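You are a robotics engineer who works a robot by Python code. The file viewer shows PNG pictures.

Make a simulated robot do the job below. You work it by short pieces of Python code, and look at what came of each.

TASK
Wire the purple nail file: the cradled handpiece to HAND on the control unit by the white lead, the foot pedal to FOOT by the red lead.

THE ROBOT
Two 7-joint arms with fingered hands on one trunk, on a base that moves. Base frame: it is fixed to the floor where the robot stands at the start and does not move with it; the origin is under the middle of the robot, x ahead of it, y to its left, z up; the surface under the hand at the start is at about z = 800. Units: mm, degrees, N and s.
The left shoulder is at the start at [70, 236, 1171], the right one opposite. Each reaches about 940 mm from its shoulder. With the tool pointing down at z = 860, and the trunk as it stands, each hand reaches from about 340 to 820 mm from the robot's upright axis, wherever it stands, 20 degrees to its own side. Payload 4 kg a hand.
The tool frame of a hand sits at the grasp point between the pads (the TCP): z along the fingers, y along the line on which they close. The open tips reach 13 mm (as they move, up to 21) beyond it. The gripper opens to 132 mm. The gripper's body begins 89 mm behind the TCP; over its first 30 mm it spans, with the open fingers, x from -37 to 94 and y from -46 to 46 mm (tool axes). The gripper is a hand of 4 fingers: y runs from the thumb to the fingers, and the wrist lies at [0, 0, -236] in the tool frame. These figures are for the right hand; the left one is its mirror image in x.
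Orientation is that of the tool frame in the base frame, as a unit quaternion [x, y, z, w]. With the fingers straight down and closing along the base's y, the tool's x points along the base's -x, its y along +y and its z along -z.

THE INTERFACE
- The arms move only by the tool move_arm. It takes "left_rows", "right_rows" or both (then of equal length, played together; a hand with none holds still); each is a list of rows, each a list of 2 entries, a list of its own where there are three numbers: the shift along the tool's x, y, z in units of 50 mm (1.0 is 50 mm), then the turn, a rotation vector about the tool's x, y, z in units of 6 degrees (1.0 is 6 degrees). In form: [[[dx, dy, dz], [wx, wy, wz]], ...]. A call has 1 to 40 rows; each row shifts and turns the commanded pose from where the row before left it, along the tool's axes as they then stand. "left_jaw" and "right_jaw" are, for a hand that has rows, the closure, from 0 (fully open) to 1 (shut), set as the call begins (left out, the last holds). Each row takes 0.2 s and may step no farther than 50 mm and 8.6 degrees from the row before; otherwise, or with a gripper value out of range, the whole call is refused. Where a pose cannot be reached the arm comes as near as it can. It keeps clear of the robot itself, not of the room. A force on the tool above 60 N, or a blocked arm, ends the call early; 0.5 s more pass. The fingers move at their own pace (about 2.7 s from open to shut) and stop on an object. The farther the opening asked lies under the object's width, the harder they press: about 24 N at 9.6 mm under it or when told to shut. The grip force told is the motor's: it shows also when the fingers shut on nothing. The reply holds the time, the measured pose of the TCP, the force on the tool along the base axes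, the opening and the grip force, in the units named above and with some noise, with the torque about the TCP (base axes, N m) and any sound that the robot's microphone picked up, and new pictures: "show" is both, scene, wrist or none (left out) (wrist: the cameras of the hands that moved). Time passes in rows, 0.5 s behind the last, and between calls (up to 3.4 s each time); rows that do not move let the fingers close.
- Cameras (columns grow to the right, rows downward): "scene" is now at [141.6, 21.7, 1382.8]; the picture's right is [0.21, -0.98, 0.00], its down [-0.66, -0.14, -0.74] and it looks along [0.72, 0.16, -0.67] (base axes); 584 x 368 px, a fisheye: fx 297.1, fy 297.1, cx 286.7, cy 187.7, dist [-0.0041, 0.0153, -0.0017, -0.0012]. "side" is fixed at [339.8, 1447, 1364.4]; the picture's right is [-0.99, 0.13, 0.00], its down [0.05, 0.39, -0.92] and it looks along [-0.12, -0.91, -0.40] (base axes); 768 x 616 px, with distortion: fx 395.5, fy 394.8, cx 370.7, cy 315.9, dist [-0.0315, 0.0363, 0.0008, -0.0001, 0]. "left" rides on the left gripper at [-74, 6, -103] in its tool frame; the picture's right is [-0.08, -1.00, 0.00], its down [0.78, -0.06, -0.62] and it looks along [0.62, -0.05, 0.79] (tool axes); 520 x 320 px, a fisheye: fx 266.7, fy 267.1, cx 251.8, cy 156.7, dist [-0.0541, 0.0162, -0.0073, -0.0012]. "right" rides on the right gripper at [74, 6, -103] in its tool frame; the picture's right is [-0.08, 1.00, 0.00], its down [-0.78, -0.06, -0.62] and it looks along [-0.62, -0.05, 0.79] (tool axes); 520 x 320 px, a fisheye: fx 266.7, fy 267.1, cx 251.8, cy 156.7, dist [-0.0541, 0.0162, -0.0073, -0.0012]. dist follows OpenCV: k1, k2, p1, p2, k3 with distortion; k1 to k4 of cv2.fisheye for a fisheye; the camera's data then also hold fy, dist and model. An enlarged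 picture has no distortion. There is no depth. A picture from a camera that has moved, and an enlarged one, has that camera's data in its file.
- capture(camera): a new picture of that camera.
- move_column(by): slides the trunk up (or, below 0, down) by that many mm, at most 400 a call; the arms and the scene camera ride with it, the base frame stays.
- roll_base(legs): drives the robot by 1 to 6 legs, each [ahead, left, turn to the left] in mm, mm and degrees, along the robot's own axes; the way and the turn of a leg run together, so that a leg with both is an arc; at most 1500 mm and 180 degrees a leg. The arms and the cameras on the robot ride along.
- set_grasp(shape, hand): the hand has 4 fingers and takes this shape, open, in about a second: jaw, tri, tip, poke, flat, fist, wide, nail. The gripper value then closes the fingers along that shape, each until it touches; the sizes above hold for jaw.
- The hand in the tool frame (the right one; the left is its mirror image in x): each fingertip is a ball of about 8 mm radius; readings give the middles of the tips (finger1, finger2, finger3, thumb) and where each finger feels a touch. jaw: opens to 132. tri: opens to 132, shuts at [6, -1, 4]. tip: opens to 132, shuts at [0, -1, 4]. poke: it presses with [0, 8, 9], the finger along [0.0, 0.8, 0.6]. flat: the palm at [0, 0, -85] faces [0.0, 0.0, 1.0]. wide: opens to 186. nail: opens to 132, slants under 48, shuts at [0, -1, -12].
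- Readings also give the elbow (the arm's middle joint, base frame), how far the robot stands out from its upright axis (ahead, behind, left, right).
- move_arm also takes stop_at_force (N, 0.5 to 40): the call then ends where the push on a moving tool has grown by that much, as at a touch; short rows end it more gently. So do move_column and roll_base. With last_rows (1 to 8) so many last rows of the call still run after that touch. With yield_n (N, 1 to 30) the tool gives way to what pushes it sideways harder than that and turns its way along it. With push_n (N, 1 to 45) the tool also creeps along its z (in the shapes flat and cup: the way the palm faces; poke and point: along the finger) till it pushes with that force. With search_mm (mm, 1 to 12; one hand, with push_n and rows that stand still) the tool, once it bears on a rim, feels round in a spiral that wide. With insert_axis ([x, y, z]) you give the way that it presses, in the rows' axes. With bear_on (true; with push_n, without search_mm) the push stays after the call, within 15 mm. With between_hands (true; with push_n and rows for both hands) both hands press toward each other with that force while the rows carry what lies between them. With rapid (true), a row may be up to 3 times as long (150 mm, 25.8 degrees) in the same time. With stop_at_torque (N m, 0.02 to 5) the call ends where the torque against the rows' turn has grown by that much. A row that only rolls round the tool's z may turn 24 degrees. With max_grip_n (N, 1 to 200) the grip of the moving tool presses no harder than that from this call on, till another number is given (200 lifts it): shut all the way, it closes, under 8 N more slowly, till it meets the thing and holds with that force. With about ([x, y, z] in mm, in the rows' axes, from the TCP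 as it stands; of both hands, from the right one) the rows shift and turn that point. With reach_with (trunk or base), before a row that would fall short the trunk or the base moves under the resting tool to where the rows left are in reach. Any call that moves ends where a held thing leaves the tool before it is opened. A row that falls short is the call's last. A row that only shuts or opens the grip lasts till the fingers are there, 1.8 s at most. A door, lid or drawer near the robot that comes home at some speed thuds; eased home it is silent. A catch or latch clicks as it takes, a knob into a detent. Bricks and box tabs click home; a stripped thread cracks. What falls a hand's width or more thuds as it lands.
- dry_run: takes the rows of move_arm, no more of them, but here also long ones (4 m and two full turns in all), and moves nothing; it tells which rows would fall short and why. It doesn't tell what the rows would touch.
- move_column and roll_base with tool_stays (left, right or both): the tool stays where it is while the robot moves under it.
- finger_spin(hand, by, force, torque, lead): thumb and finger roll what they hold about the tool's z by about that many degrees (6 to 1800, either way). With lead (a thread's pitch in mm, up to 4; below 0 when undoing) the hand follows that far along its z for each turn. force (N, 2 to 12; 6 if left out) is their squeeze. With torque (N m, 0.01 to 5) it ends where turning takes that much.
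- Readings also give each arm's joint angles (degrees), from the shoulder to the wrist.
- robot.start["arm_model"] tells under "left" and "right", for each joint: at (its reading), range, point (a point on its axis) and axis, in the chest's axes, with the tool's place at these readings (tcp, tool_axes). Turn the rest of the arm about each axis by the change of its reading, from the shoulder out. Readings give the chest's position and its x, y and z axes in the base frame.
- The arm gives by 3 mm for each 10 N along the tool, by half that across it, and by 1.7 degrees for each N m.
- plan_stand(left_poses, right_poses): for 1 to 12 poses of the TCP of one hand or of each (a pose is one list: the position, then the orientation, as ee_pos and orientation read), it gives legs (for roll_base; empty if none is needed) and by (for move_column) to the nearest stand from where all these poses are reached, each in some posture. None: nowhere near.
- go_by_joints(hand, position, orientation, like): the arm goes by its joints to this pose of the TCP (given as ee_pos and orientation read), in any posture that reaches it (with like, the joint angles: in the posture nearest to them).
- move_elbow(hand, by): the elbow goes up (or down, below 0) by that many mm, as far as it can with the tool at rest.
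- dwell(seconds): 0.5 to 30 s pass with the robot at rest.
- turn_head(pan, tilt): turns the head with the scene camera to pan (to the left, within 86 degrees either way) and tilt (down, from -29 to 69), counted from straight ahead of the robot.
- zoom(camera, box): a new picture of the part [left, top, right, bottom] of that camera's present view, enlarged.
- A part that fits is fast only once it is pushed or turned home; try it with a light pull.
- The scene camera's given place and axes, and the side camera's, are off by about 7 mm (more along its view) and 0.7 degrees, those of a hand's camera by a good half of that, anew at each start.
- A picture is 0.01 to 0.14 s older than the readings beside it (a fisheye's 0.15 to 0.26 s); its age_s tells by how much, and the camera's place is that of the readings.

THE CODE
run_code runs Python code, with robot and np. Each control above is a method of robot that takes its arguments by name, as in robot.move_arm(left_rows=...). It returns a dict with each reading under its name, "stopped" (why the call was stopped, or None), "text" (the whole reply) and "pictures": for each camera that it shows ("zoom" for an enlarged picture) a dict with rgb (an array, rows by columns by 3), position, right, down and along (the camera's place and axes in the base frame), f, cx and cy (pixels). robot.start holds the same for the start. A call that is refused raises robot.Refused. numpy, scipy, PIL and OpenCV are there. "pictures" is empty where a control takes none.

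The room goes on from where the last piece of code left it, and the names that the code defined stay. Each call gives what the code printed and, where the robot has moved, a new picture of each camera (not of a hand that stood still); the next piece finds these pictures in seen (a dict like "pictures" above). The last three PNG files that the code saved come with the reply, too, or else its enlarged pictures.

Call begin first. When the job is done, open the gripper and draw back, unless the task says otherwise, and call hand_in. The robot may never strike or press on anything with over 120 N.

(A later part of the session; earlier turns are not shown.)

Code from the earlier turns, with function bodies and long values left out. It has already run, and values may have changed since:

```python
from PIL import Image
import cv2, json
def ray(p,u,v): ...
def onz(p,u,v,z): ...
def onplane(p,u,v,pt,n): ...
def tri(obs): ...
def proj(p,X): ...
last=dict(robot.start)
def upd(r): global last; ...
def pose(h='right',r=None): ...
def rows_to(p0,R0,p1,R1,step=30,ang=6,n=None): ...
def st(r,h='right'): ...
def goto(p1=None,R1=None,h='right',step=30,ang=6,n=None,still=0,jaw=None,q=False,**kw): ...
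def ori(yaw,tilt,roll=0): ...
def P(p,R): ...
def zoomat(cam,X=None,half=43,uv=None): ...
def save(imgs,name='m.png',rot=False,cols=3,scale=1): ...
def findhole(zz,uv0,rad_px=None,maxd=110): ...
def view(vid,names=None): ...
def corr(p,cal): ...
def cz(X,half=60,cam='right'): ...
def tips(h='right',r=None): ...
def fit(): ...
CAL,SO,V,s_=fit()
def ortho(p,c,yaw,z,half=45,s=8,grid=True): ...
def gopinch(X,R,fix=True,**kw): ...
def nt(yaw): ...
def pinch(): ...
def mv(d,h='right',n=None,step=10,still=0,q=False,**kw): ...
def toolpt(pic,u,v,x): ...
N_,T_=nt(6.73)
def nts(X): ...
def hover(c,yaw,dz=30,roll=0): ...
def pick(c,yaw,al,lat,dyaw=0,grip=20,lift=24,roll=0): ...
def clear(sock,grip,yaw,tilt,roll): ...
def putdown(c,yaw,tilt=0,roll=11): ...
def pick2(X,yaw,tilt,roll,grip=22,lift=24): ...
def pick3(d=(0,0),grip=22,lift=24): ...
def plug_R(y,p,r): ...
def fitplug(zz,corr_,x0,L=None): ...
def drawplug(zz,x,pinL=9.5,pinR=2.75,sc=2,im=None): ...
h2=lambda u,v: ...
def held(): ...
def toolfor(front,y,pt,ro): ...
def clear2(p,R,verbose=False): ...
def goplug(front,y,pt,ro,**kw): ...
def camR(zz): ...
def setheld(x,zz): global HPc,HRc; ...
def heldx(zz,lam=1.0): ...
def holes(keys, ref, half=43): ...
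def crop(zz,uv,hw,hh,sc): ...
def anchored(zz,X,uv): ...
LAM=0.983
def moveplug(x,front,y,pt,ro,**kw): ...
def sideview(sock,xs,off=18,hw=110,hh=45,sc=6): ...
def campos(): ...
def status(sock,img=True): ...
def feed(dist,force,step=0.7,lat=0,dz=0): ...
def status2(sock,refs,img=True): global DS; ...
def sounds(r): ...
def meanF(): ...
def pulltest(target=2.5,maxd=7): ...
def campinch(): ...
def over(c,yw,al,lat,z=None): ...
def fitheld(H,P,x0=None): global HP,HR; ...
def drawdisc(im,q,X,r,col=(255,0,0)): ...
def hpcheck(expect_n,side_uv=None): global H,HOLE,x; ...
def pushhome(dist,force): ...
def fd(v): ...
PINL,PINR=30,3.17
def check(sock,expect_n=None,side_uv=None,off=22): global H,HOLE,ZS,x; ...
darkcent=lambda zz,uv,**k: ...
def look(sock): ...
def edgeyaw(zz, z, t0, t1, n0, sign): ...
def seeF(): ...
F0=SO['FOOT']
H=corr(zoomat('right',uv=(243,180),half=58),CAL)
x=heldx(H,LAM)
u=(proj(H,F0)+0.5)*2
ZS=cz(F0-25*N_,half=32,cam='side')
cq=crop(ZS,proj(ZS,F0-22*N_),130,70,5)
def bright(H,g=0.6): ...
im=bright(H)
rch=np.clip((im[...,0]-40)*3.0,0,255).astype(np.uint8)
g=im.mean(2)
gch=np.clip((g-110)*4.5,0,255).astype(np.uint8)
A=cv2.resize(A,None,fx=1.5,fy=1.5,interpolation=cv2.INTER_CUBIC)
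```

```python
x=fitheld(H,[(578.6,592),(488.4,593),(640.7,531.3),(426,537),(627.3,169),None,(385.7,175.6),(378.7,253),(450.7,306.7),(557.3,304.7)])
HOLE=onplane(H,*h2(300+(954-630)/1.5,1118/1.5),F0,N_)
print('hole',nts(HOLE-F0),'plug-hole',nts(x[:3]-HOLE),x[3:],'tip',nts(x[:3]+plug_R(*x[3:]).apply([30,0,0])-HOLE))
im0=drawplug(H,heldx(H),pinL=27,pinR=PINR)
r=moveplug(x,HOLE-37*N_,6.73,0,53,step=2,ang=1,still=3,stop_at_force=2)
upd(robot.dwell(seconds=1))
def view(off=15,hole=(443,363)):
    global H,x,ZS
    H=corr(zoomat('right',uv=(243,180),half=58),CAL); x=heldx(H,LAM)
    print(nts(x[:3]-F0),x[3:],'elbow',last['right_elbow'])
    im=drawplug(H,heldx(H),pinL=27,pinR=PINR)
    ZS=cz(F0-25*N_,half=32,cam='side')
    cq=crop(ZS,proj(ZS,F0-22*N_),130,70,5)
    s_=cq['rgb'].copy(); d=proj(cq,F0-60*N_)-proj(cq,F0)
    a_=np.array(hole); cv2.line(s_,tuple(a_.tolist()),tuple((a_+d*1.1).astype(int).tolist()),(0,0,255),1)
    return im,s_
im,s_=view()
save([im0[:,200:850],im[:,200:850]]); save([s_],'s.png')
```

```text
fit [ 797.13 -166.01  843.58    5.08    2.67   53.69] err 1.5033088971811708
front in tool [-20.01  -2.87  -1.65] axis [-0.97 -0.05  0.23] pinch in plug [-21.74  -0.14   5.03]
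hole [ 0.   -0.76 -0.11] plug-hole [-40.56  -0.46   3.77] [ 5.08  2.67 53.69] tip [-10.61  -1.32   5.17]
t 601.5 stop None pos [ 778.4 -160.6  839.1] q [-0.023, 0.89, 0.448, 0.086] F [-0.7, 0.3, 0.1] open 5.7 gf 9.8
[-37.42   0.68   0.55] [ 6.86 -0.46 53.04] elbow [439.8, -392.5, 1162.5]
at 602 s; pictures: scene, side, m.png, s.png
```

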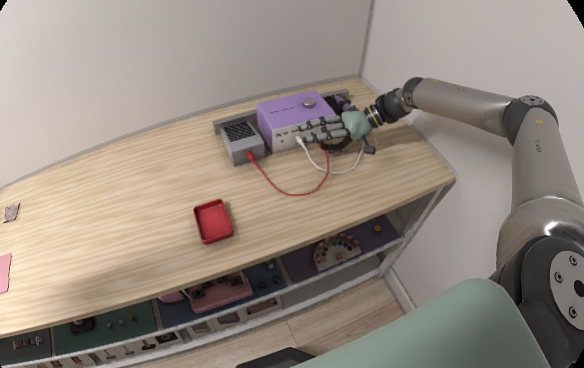

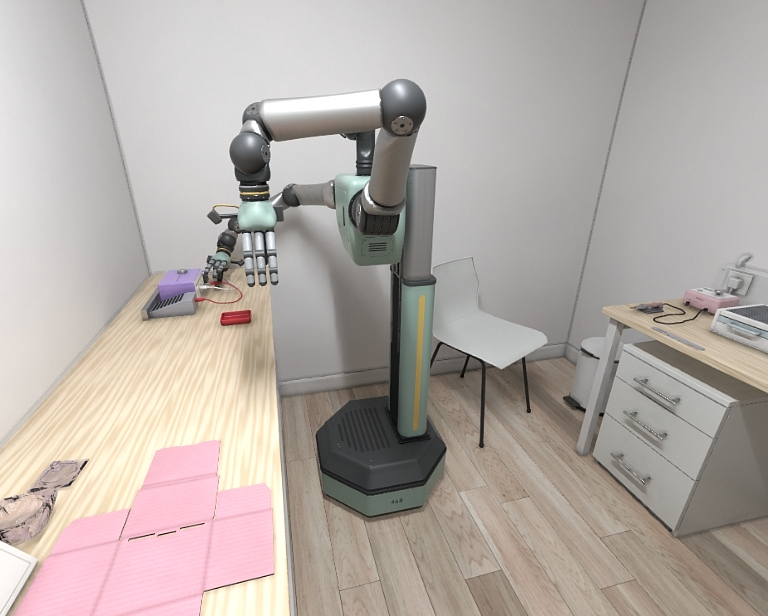

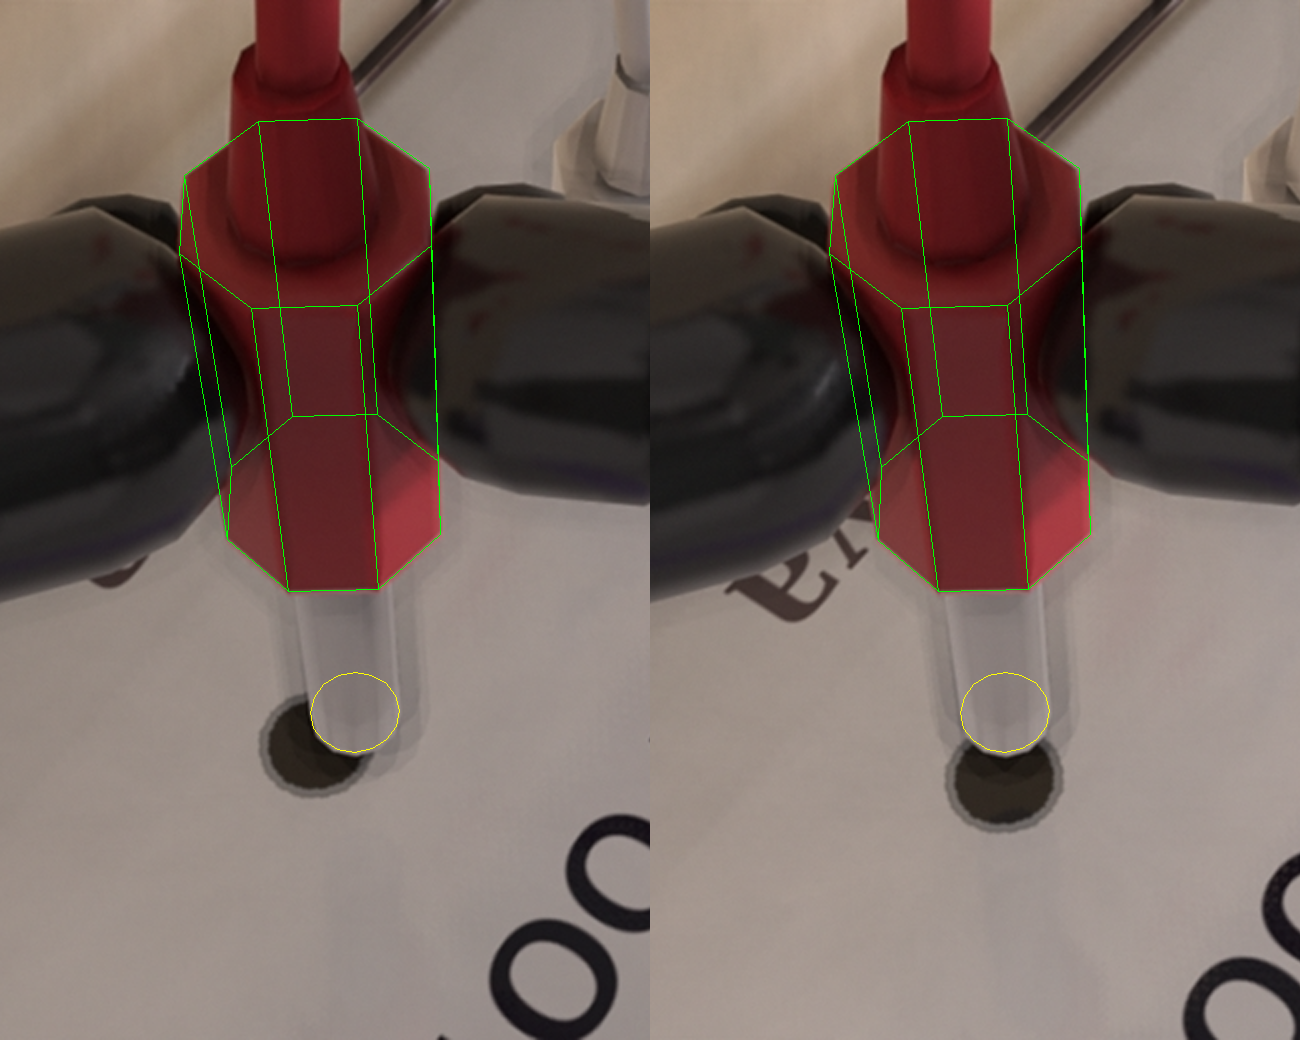

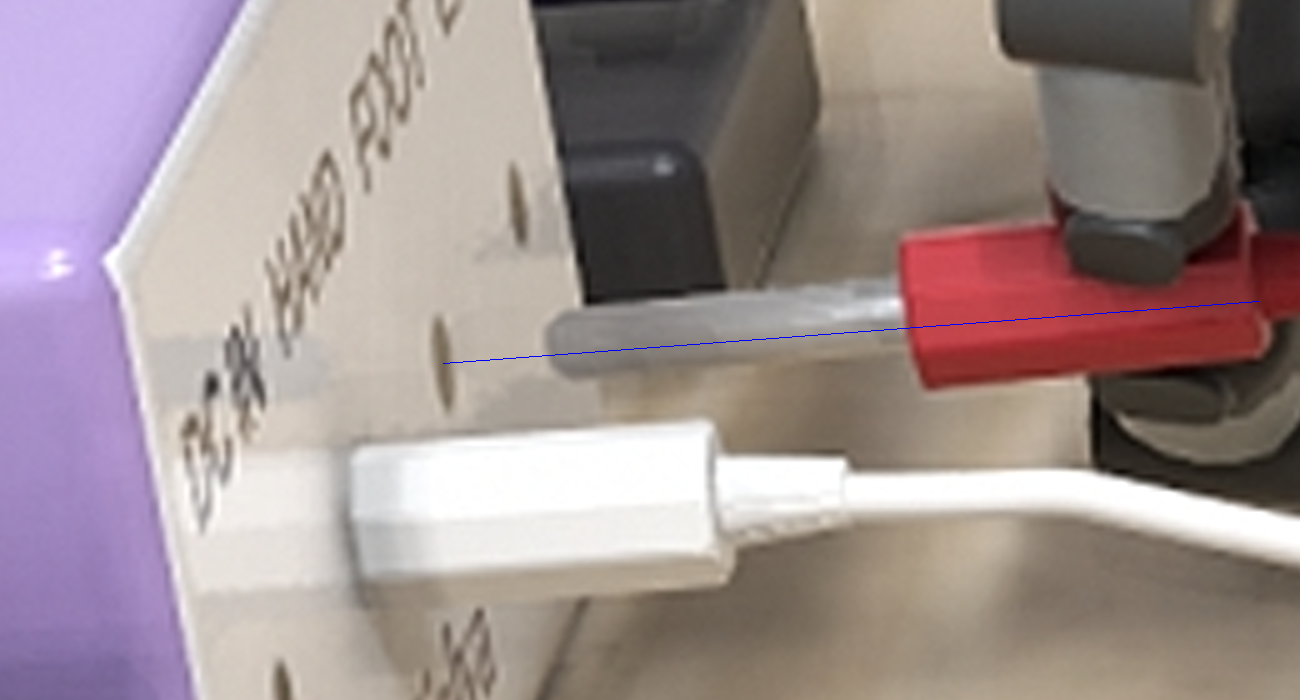

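```python
HOLE=onplane(H,*h2(554,778),x[:3]+38*N_,N_)
off=nts(x[:3]+plug_R(*x[3:]).apply([30,0,0])-HOLE); print('tip-hole',off,nts(x[:3]-HOLE))
dl=-off[1]; dz=-0.7
r=moveplug(x,x[:3]+4*N_+dl*T_+[0,0,dz-0.3],6.73,0.2,53,step=1.5,ang=1,still=3,stop_at_force=2)
upd(robot.dwell(seconds=0.8))
im,s_=view()
save([im]); save([s_],'s.png')
```

```text
tip-hole [-8.   -0.22  0.94] [-38.    -0.29   1.18]
t 603.9 stop None pos [ 781.9 -159.   837.4] q [-0.024, 0.888, 0.451, 0.089] F [-0.2, -0.3, -0.1] open 5.7 gf 9.0
[-33.44   0.72  -0.34] [ 6.87  0.21 53.3 ] elbow [446.5, -390.7, 1156.4]
at 605 s; pictures: scene, right, side, m.png, s.png
```

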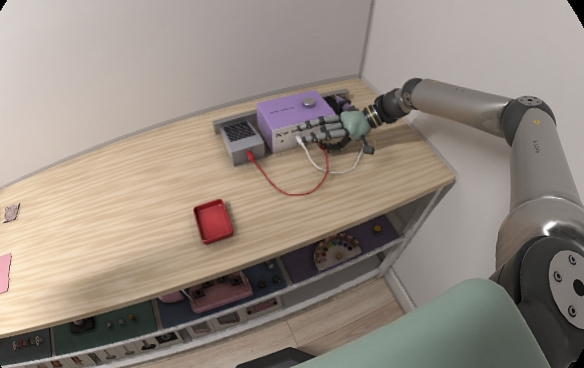

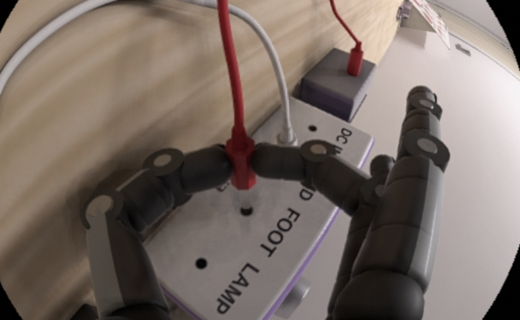

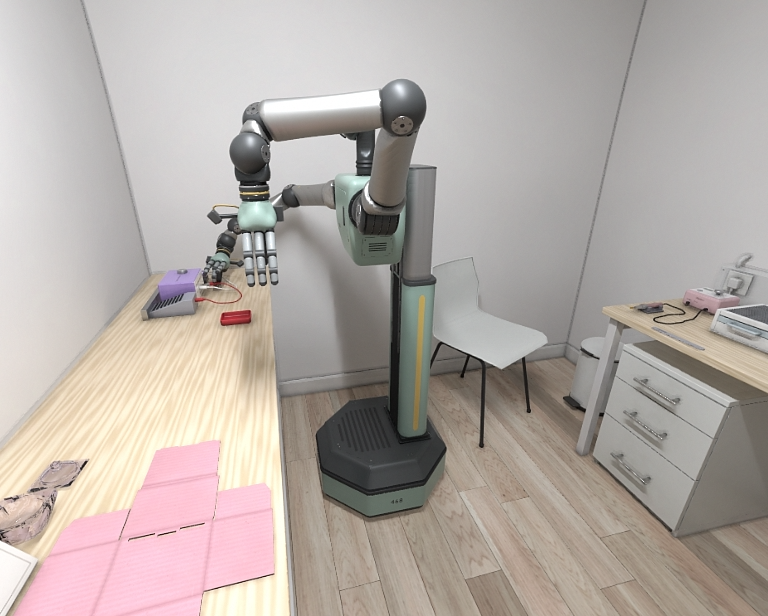

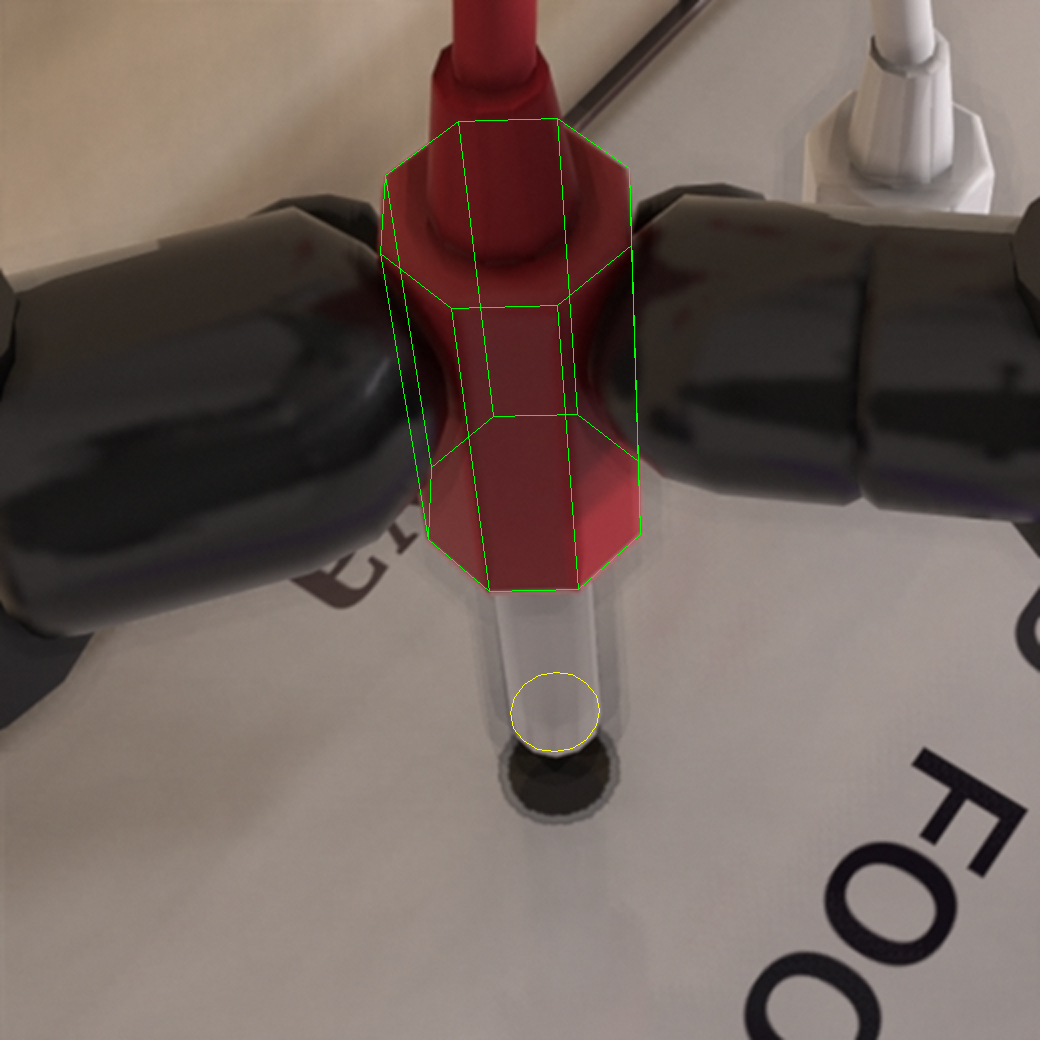

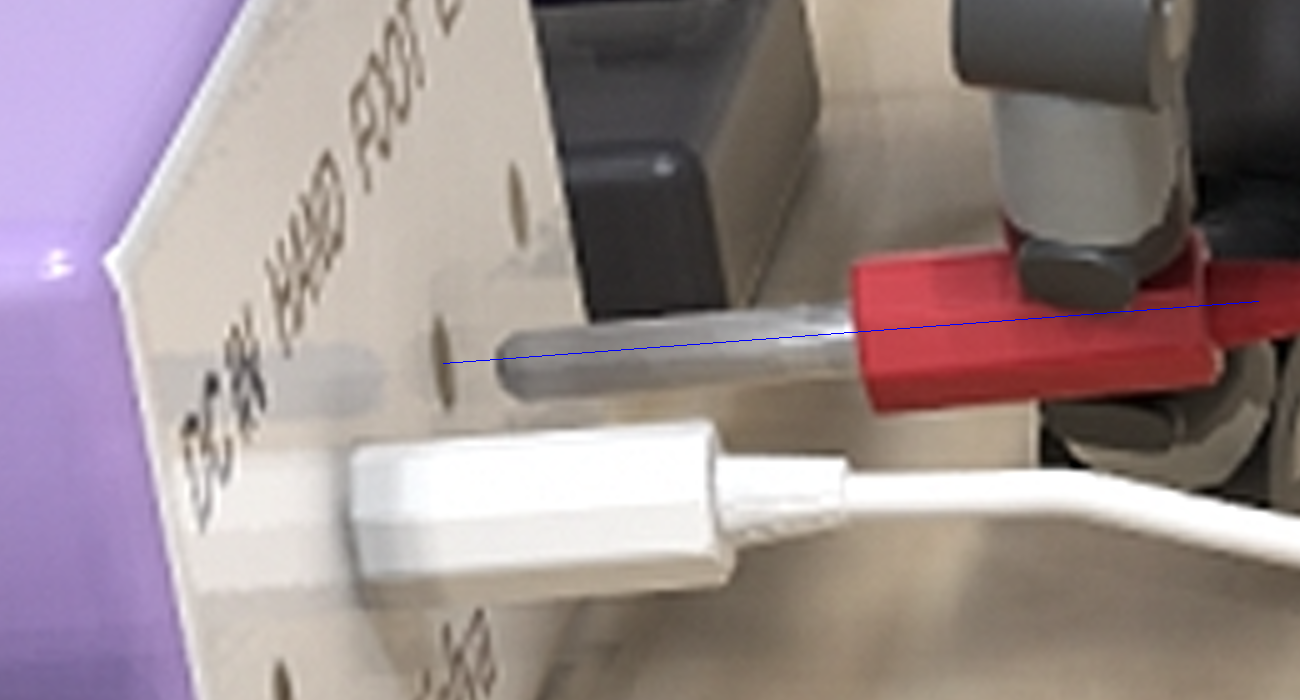

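```python
HOLE=onplane(H,*h2(560,771),x[:3]+34.2*N_,N_)
off=nts(x[:3]+plug_R(*x[3:]).apply([30,0,0])-HOLE); print('tip-hole',off)
r=mv([0,0,0.6]-off[1]*T_*0.7+N_*1,n=1,still=2,q=True)
r=feed(15,3,step=0.8); print(meanF())
im,s_=view()
save([im]); save([s_],'s.png')
```

```text
tip-hole [-4.2   0.52 -0.47]
t 609.6 stop None pos [ 797.8 -159.   837.5] q [-0.024, 0.888, 0.451, 0.09] F [-2.7, -0.7, 0.0] open 5.2 gf 17.5
[-2.69 -0.5  -0.54]
[-18.32   1.08  -1.31] [ 6.84  0.02 53.3 ] elbow [460.8, -380.3, 1151.7]
at 610 s; pictures: scene, right, side, m.png, s.png
```

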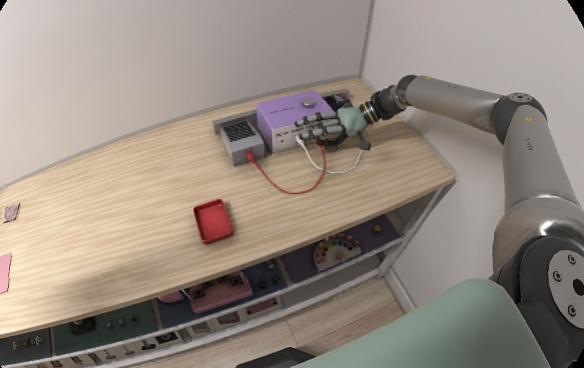

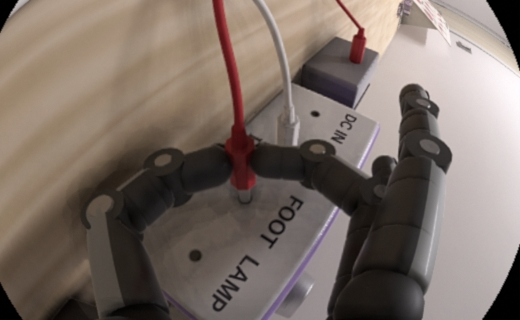

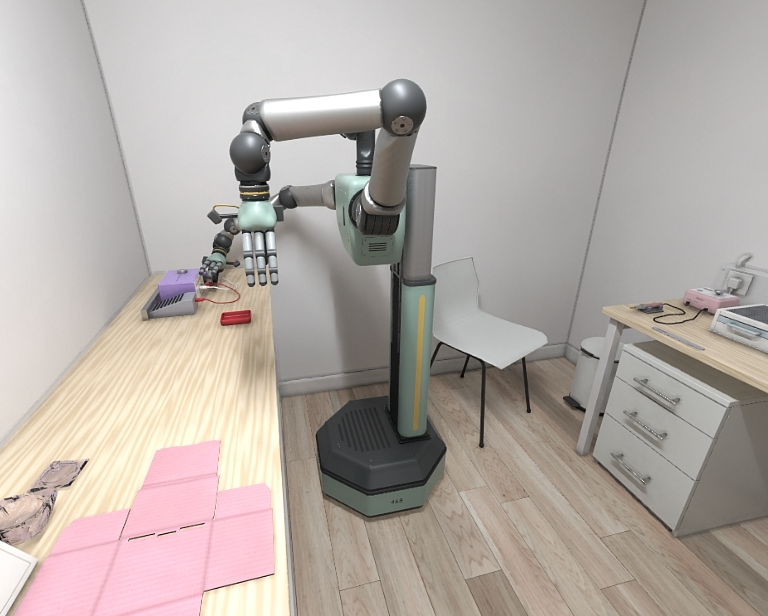

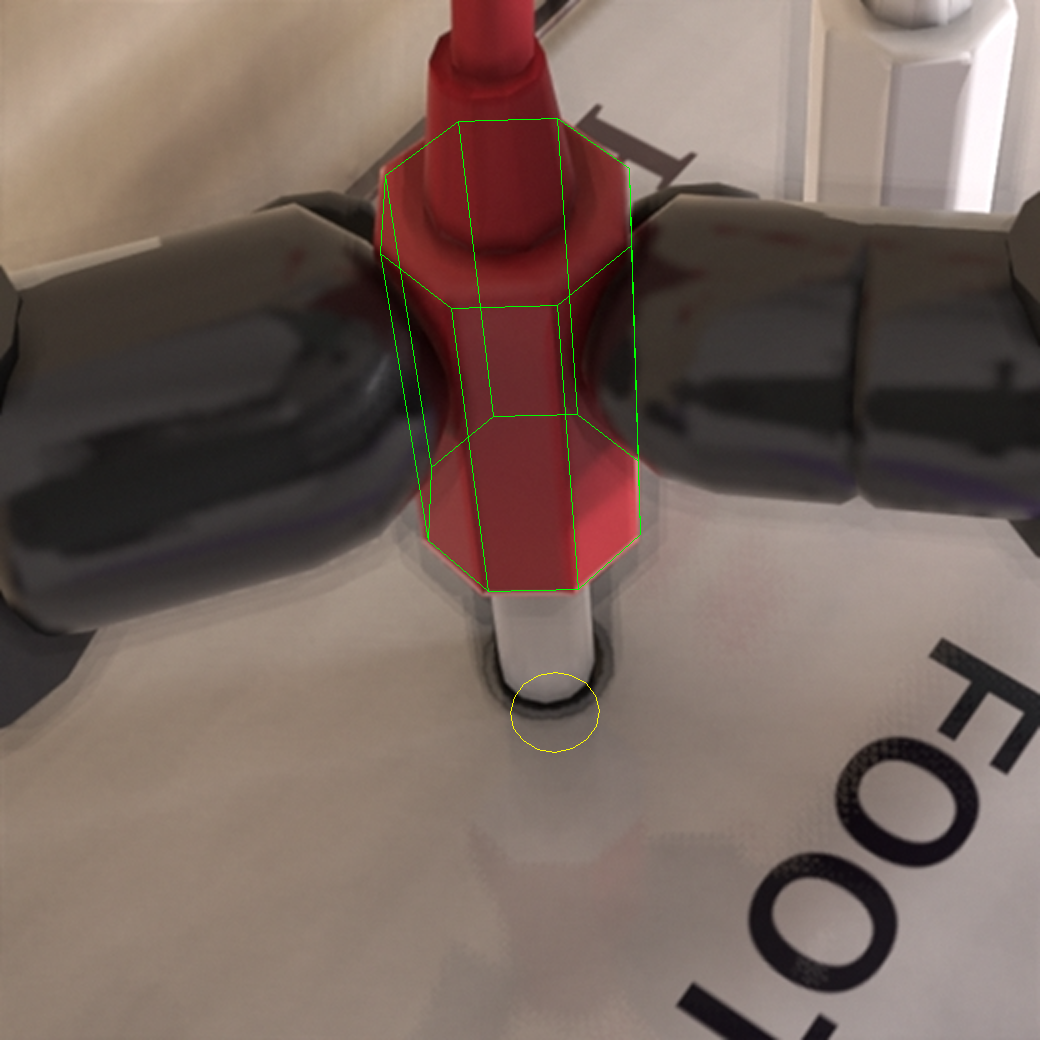

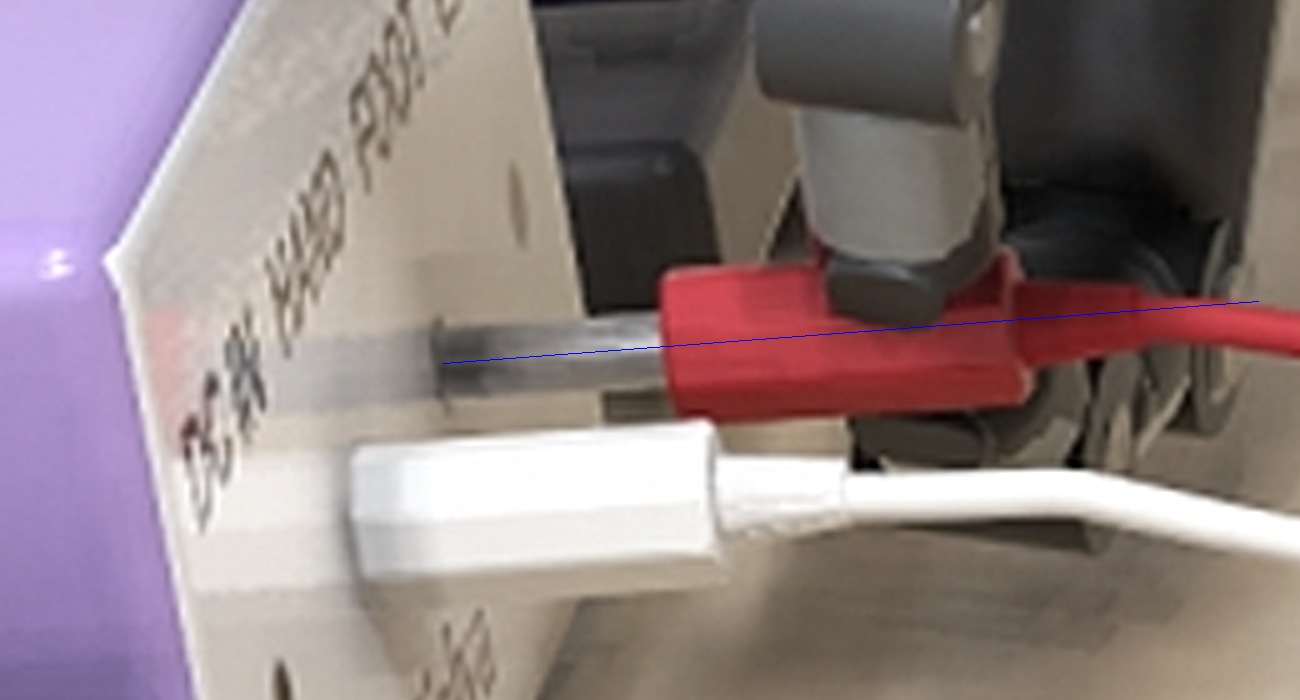

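```python
r=feed(9,10,step=0.8); print(meanF(),last['right_touch'],last['right_fingertips'],sounds(r))
im,s_=view()
print(clear2(*pose()))
sv=cz(F0+[0,0,30],half=32,cam='side')
save([im]); save([s_],'s.png'); save([sv],'t.png')
```

```text
t 613.0 stop None pos [ 804.7 -157.8  838. ] q [-0.023, 0.888, 0.45, 0.09] F [-6.3, -0.7, -0.9] open 4.9 gf 22.1
[-5.18 -0.64 -1.01] [None, [-0.1, 3.8, -6.1], None, [-3.6, -9.7, -6.7]] [[22.5, 76.1, 2.9], [0.4, 9.4, -11.2], [-22.6, 78.0, 2.8], [-0.1, -15.4, -12.1]] {}
[-11.4    0.42  -1.32] [ 6.75  0.18 53.19] elbow [464.3, -373.0, 1152.3]
[(8.1, 'unit', 'f3'), (10.2, 'table', 'th'), (20.9, 'unit', 'box'), (21.5, 'unit', 'th')]
at 614 s; pictures: scene, right, side, m.png, s.png, t.png
```

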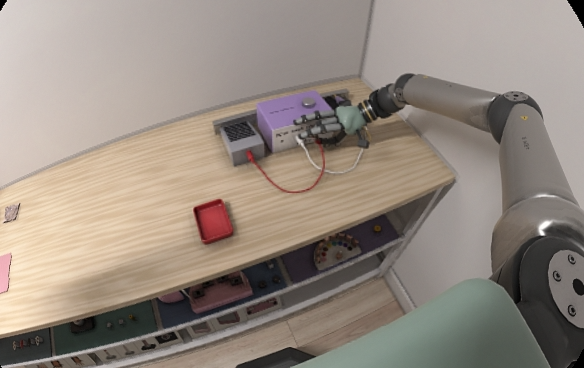

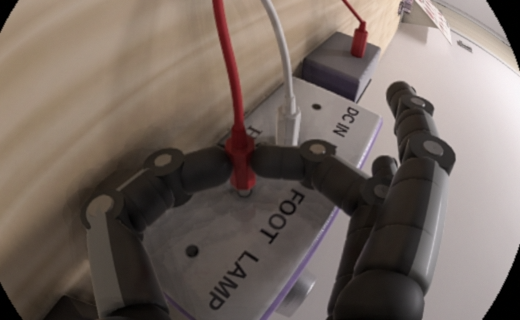

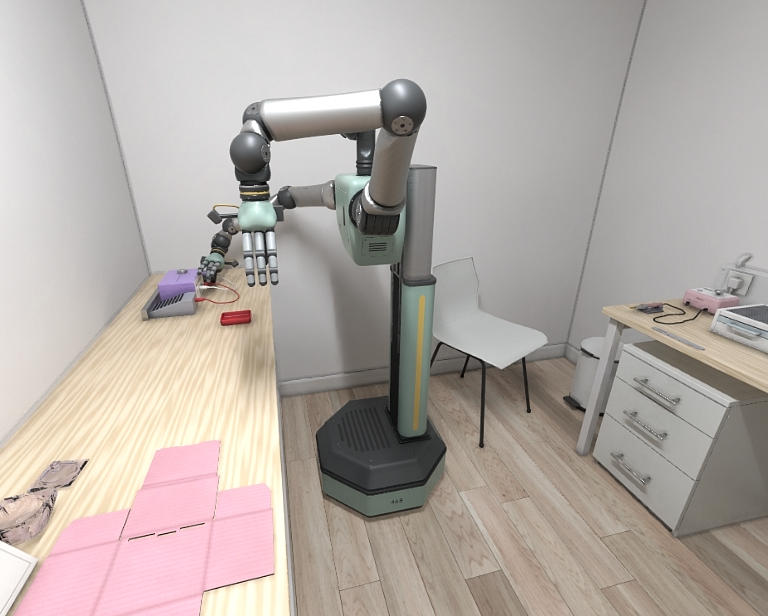

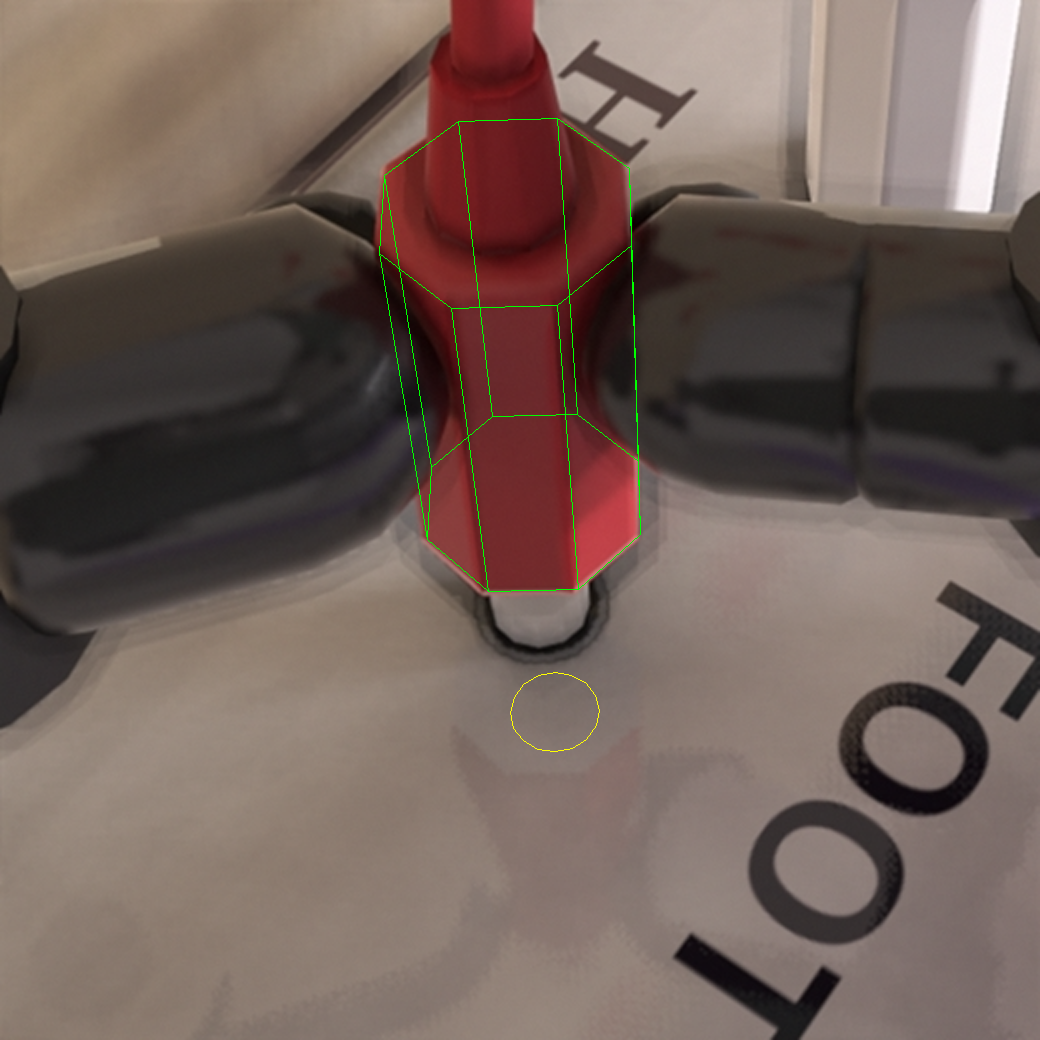

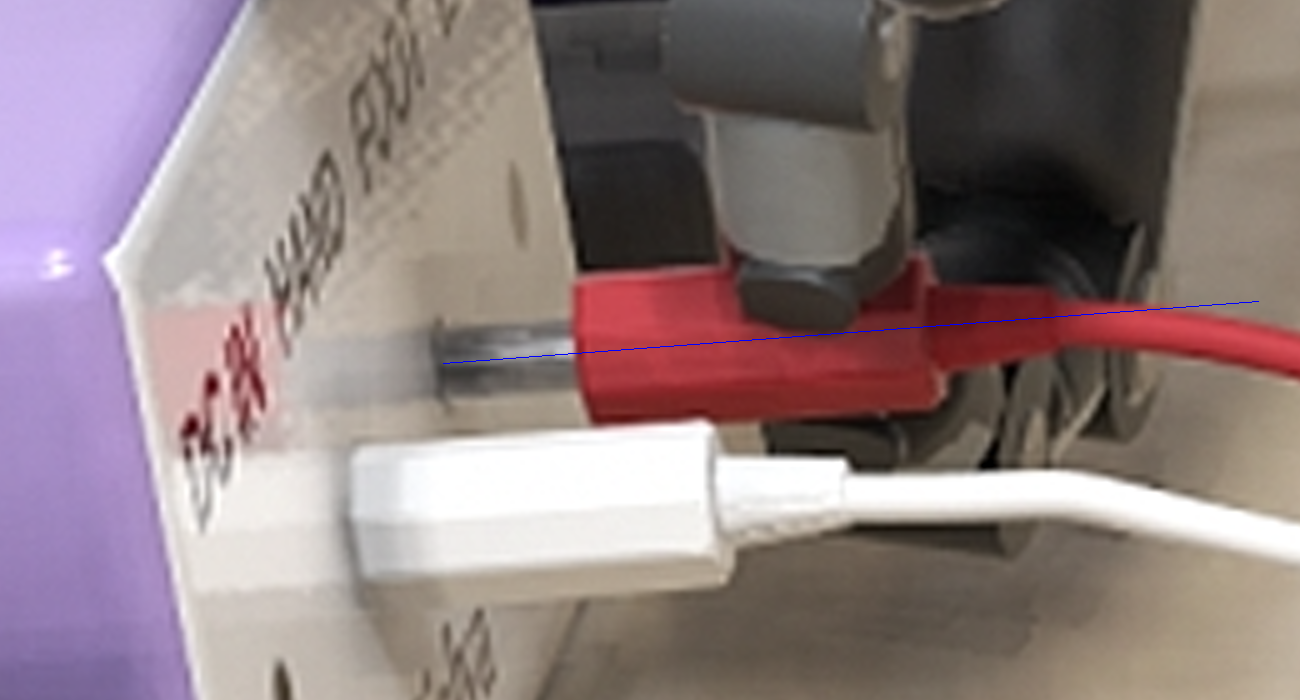

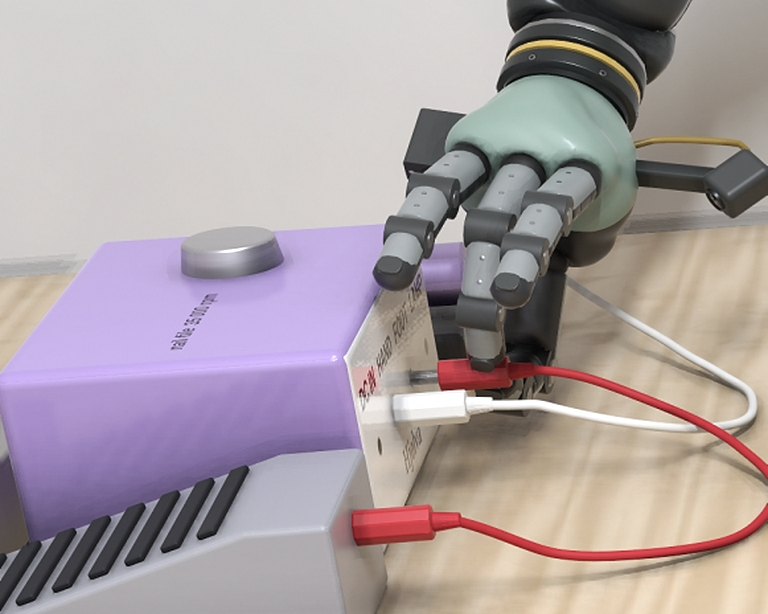

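```python
for k in range(8):
    r=feed(4 if k<2 else 2,14,step=0.7,lat=0,dz=0); sd=sounds(r); F=meanF(); print(k,F,sd,sounds(last),nts(pose()[0]))
    if sd or F[0]<-19 or r['stopped']: break
im,s_=view()
save([im]); save([s_],'s.png')
```

```text
t 615.0 stop None pos [ 807.2 -155.6  837.4] q [-0.023, 0.888, 0.45, 0.089] F [-7.2, -3.5, -0.3] open 4.9 gf 21.8
0 [-8.62 -1.22 -0.77] {} {'heard': 'snap'} [ 783.4  -249.12  837.4 ]
t 617.2 stop None pos [ 812.1 -157.5  837.8] q [-0.023, 0.888, 0.45, 0.09] F [-7.3, -2.4, -0.3] open 4.9 gf 21.8
1 [-8.01 -2.39 -0.16] {} {'heard': 'snap'} [ 788.05 -251.59  837.8 ]
t 618.7 stop None pos [ 814.4 -155.1  838.5] q [-0.023, 0.888, 0.451, 0.09] F [-7.5, -3.2, -0.9] open 4.9 gf 21.5
2 [-8.1  -1.75 -0.6 ] {} {'heard': 'snap'} [ 790.71 -249.48  838.4 ]
t 620.1 stop None pos [ 815.6 -154.8  837.7] q [-0.023, 0.888, 0.451, 0.09] F [-8.0, -3.2, -0.2] open 4.9 gf 21.3
3 [-7.42 -2.31 -0.57] {} {'heard': 'snap'} [ 791.85 -249.21  837.7 ]
t 621.5 stop None pos [ 815.8 -156.3  838.4] q [-0.023, 0.888, 0.45, 0.091] F [-7.2, -3.2, 0.6] open 4.9 gf 21.9
4 [-7.89 -2.37 -0.29] {} {'heard': 'snap'} [ 791.86 -250.83  838.4 ]
t 623.2 stop None pos [ 819.6 -155.   838.8] q [-0.023, 0.888, 0.451, 0.089] F [-8.4, -4.4, -0.3] open 4.9 gf 21.7
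5 [-7.6  -2.57  0.88] {} {'heard': 'snap'} [ 795.78 -250.08  838.6 ]
t 624.6 stop None pos [ 820.2 -154.3  839.2] q [-0.023, 0.888, 0.451, 0.089] F [-9.0, -3.8, -1.4] open 4.9 gf 21.7
6 [-9.82 -1.6   0.17] {} {'heard': 'snap'} [ 796.47 -249.36  839.2 ]
t 626.1 stop None pos [ 821.  -155.8  838.6] q [-0.023, 0.888, 0.451, 0.089] F [-9.9, -3.2, -0.6] open 4.9 gf 21.9
7 [-9.42 -0.87 -0.03] {} {'heard': 'snap'} [ 797.08 -250.94  838.6 ]
[ 5.98  1.17 -1.17] [ 6.7   0.06 53.18] elbow [481.7, -360.7, 1147.8]
at 627 s; pictures: scene, right, side, m.png, s.png
```

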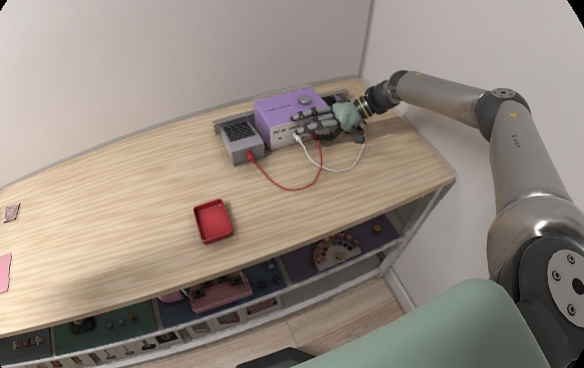

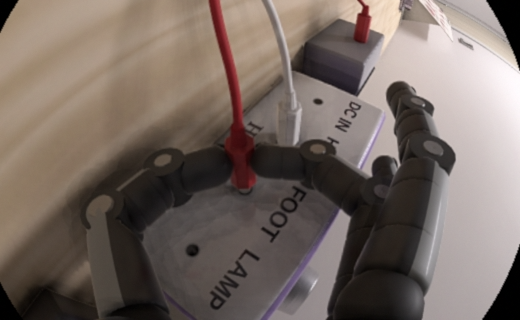

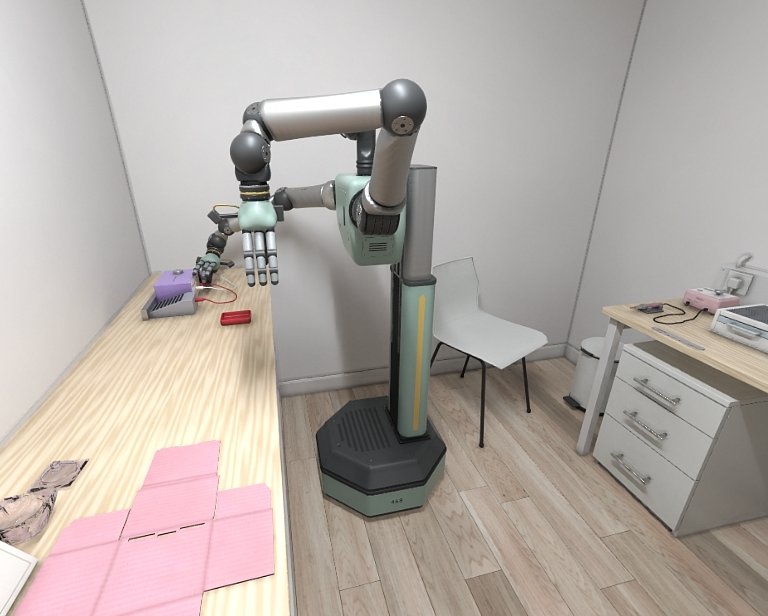

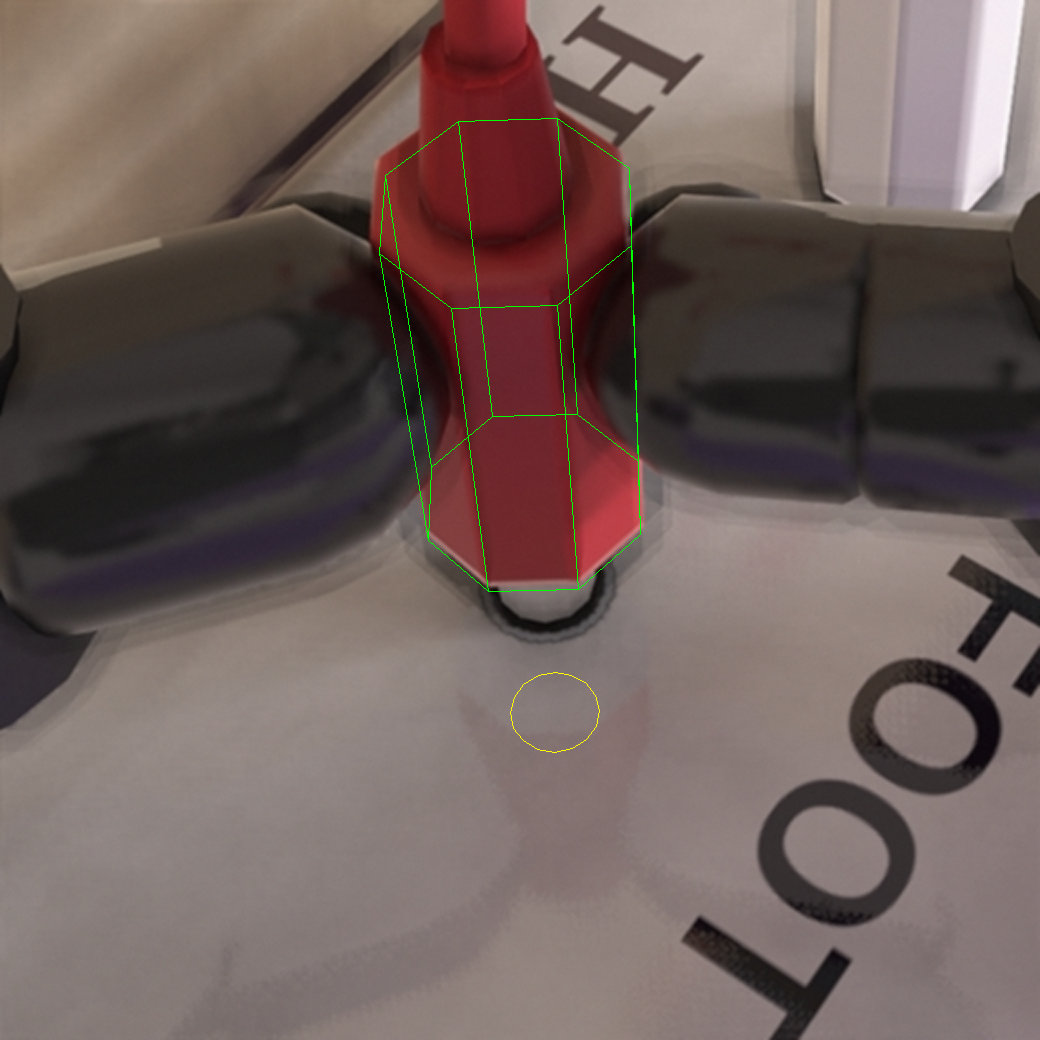

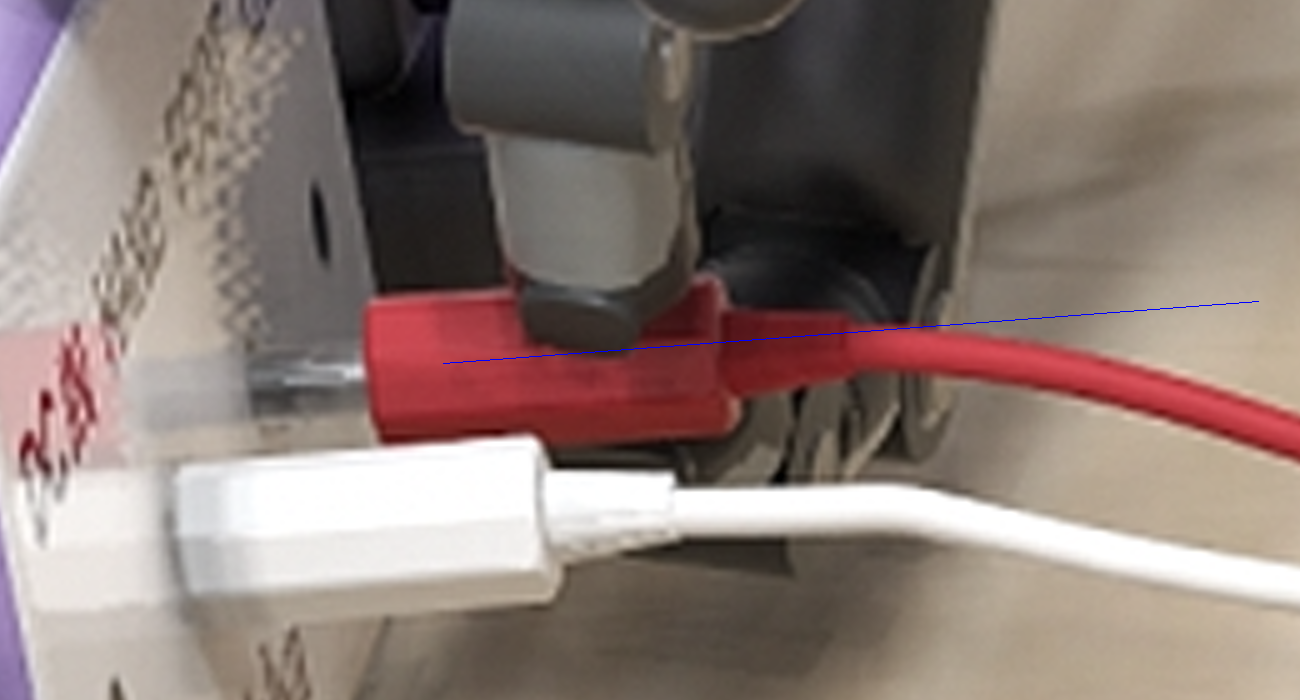

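```python
last.pop('heard',None)
a=cz(np.array([930,-100,830.]),half=32,cam='side')
b=cz(np.array([920,-150,830.]),half=50,cam='scene')
save([a,b],cols=2)
```

```text
at 627 s; pictures: m.png
```

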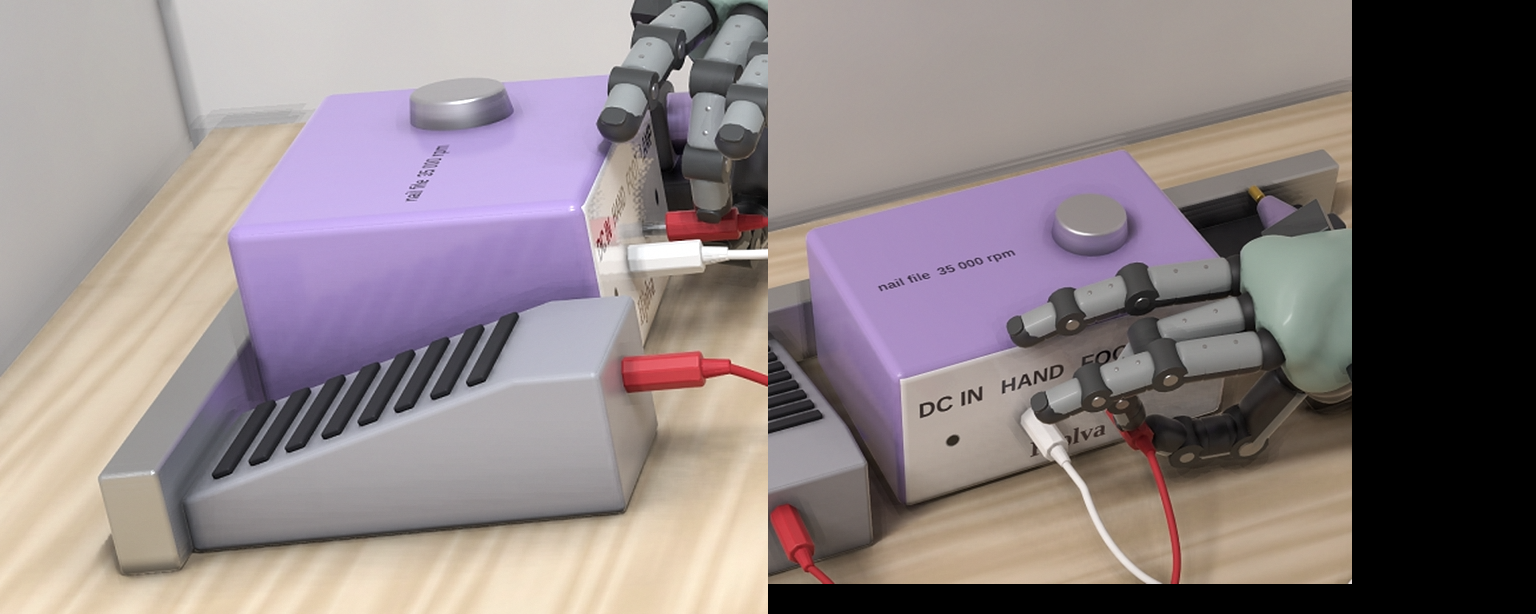

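```python
for nm,uv,z in [('rail front bottom',(186,567),800),('pedal rear bottom',(193,552),800),('pedal front bottom',(626,512),800),('unit rear-left top',(231,238),887),('unit front-left top',(584,207),887),('unit rear-right top',(326,98),887)]:
    print(nm,nts(onz(a,*uv,z)))
P=onz(a,186,567,800); 
Ptop=onplane(a,163,476,P,T_); print('rail top',nts(Ptop))
for nm,uv,z in [('rail front top R',(1337-768,166),Ptop[2]),('rail front top near unit R',(1183-768,207),Ptop[2]),('rail front top L',(2,305),Ptop[2]),('unit rear-left top',(809-768,230),887),('unit rear-right top',(1126-768,151),887),('unit front-left top',(901-768,378),887)]:
    print(nm,nts(onz(b,*uv,z)))
a2=crop(a,(240,340),110,110,4); b2=crop(b,(45,320),60,60,7)
save([a2,b2],cols=2)
```

```text
rail front bottom [951.41 -18.72 800.  ]
pedal rear bottom [952.36 -33.02 800.  ]
pedal front bottom [802.44 -33.76 800.  ]
unit rear-left top [ 945.46 -138.08  887.  ]
unit front-left top [ 819.16 -144.65  887.  ]
unit rear-right top [ 950.7  -329.57  887.  ]
rail top [951.62 -18.72 836.26]
rail front top R [ 946.7  -461.74  836.26]
rail front top near unit R [ 946.33 -358.93  836.26]
rail front top L [ 955.07 -111.67  836.26]
unit rear-left top [ 941.16 -133.95  887.  ]
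unit rear-right top [ 940.6  -315.59  887.  ]
unit front-left top [ 815.22 -135.92  887.  ]
at 627 s; pictures: m.png
```

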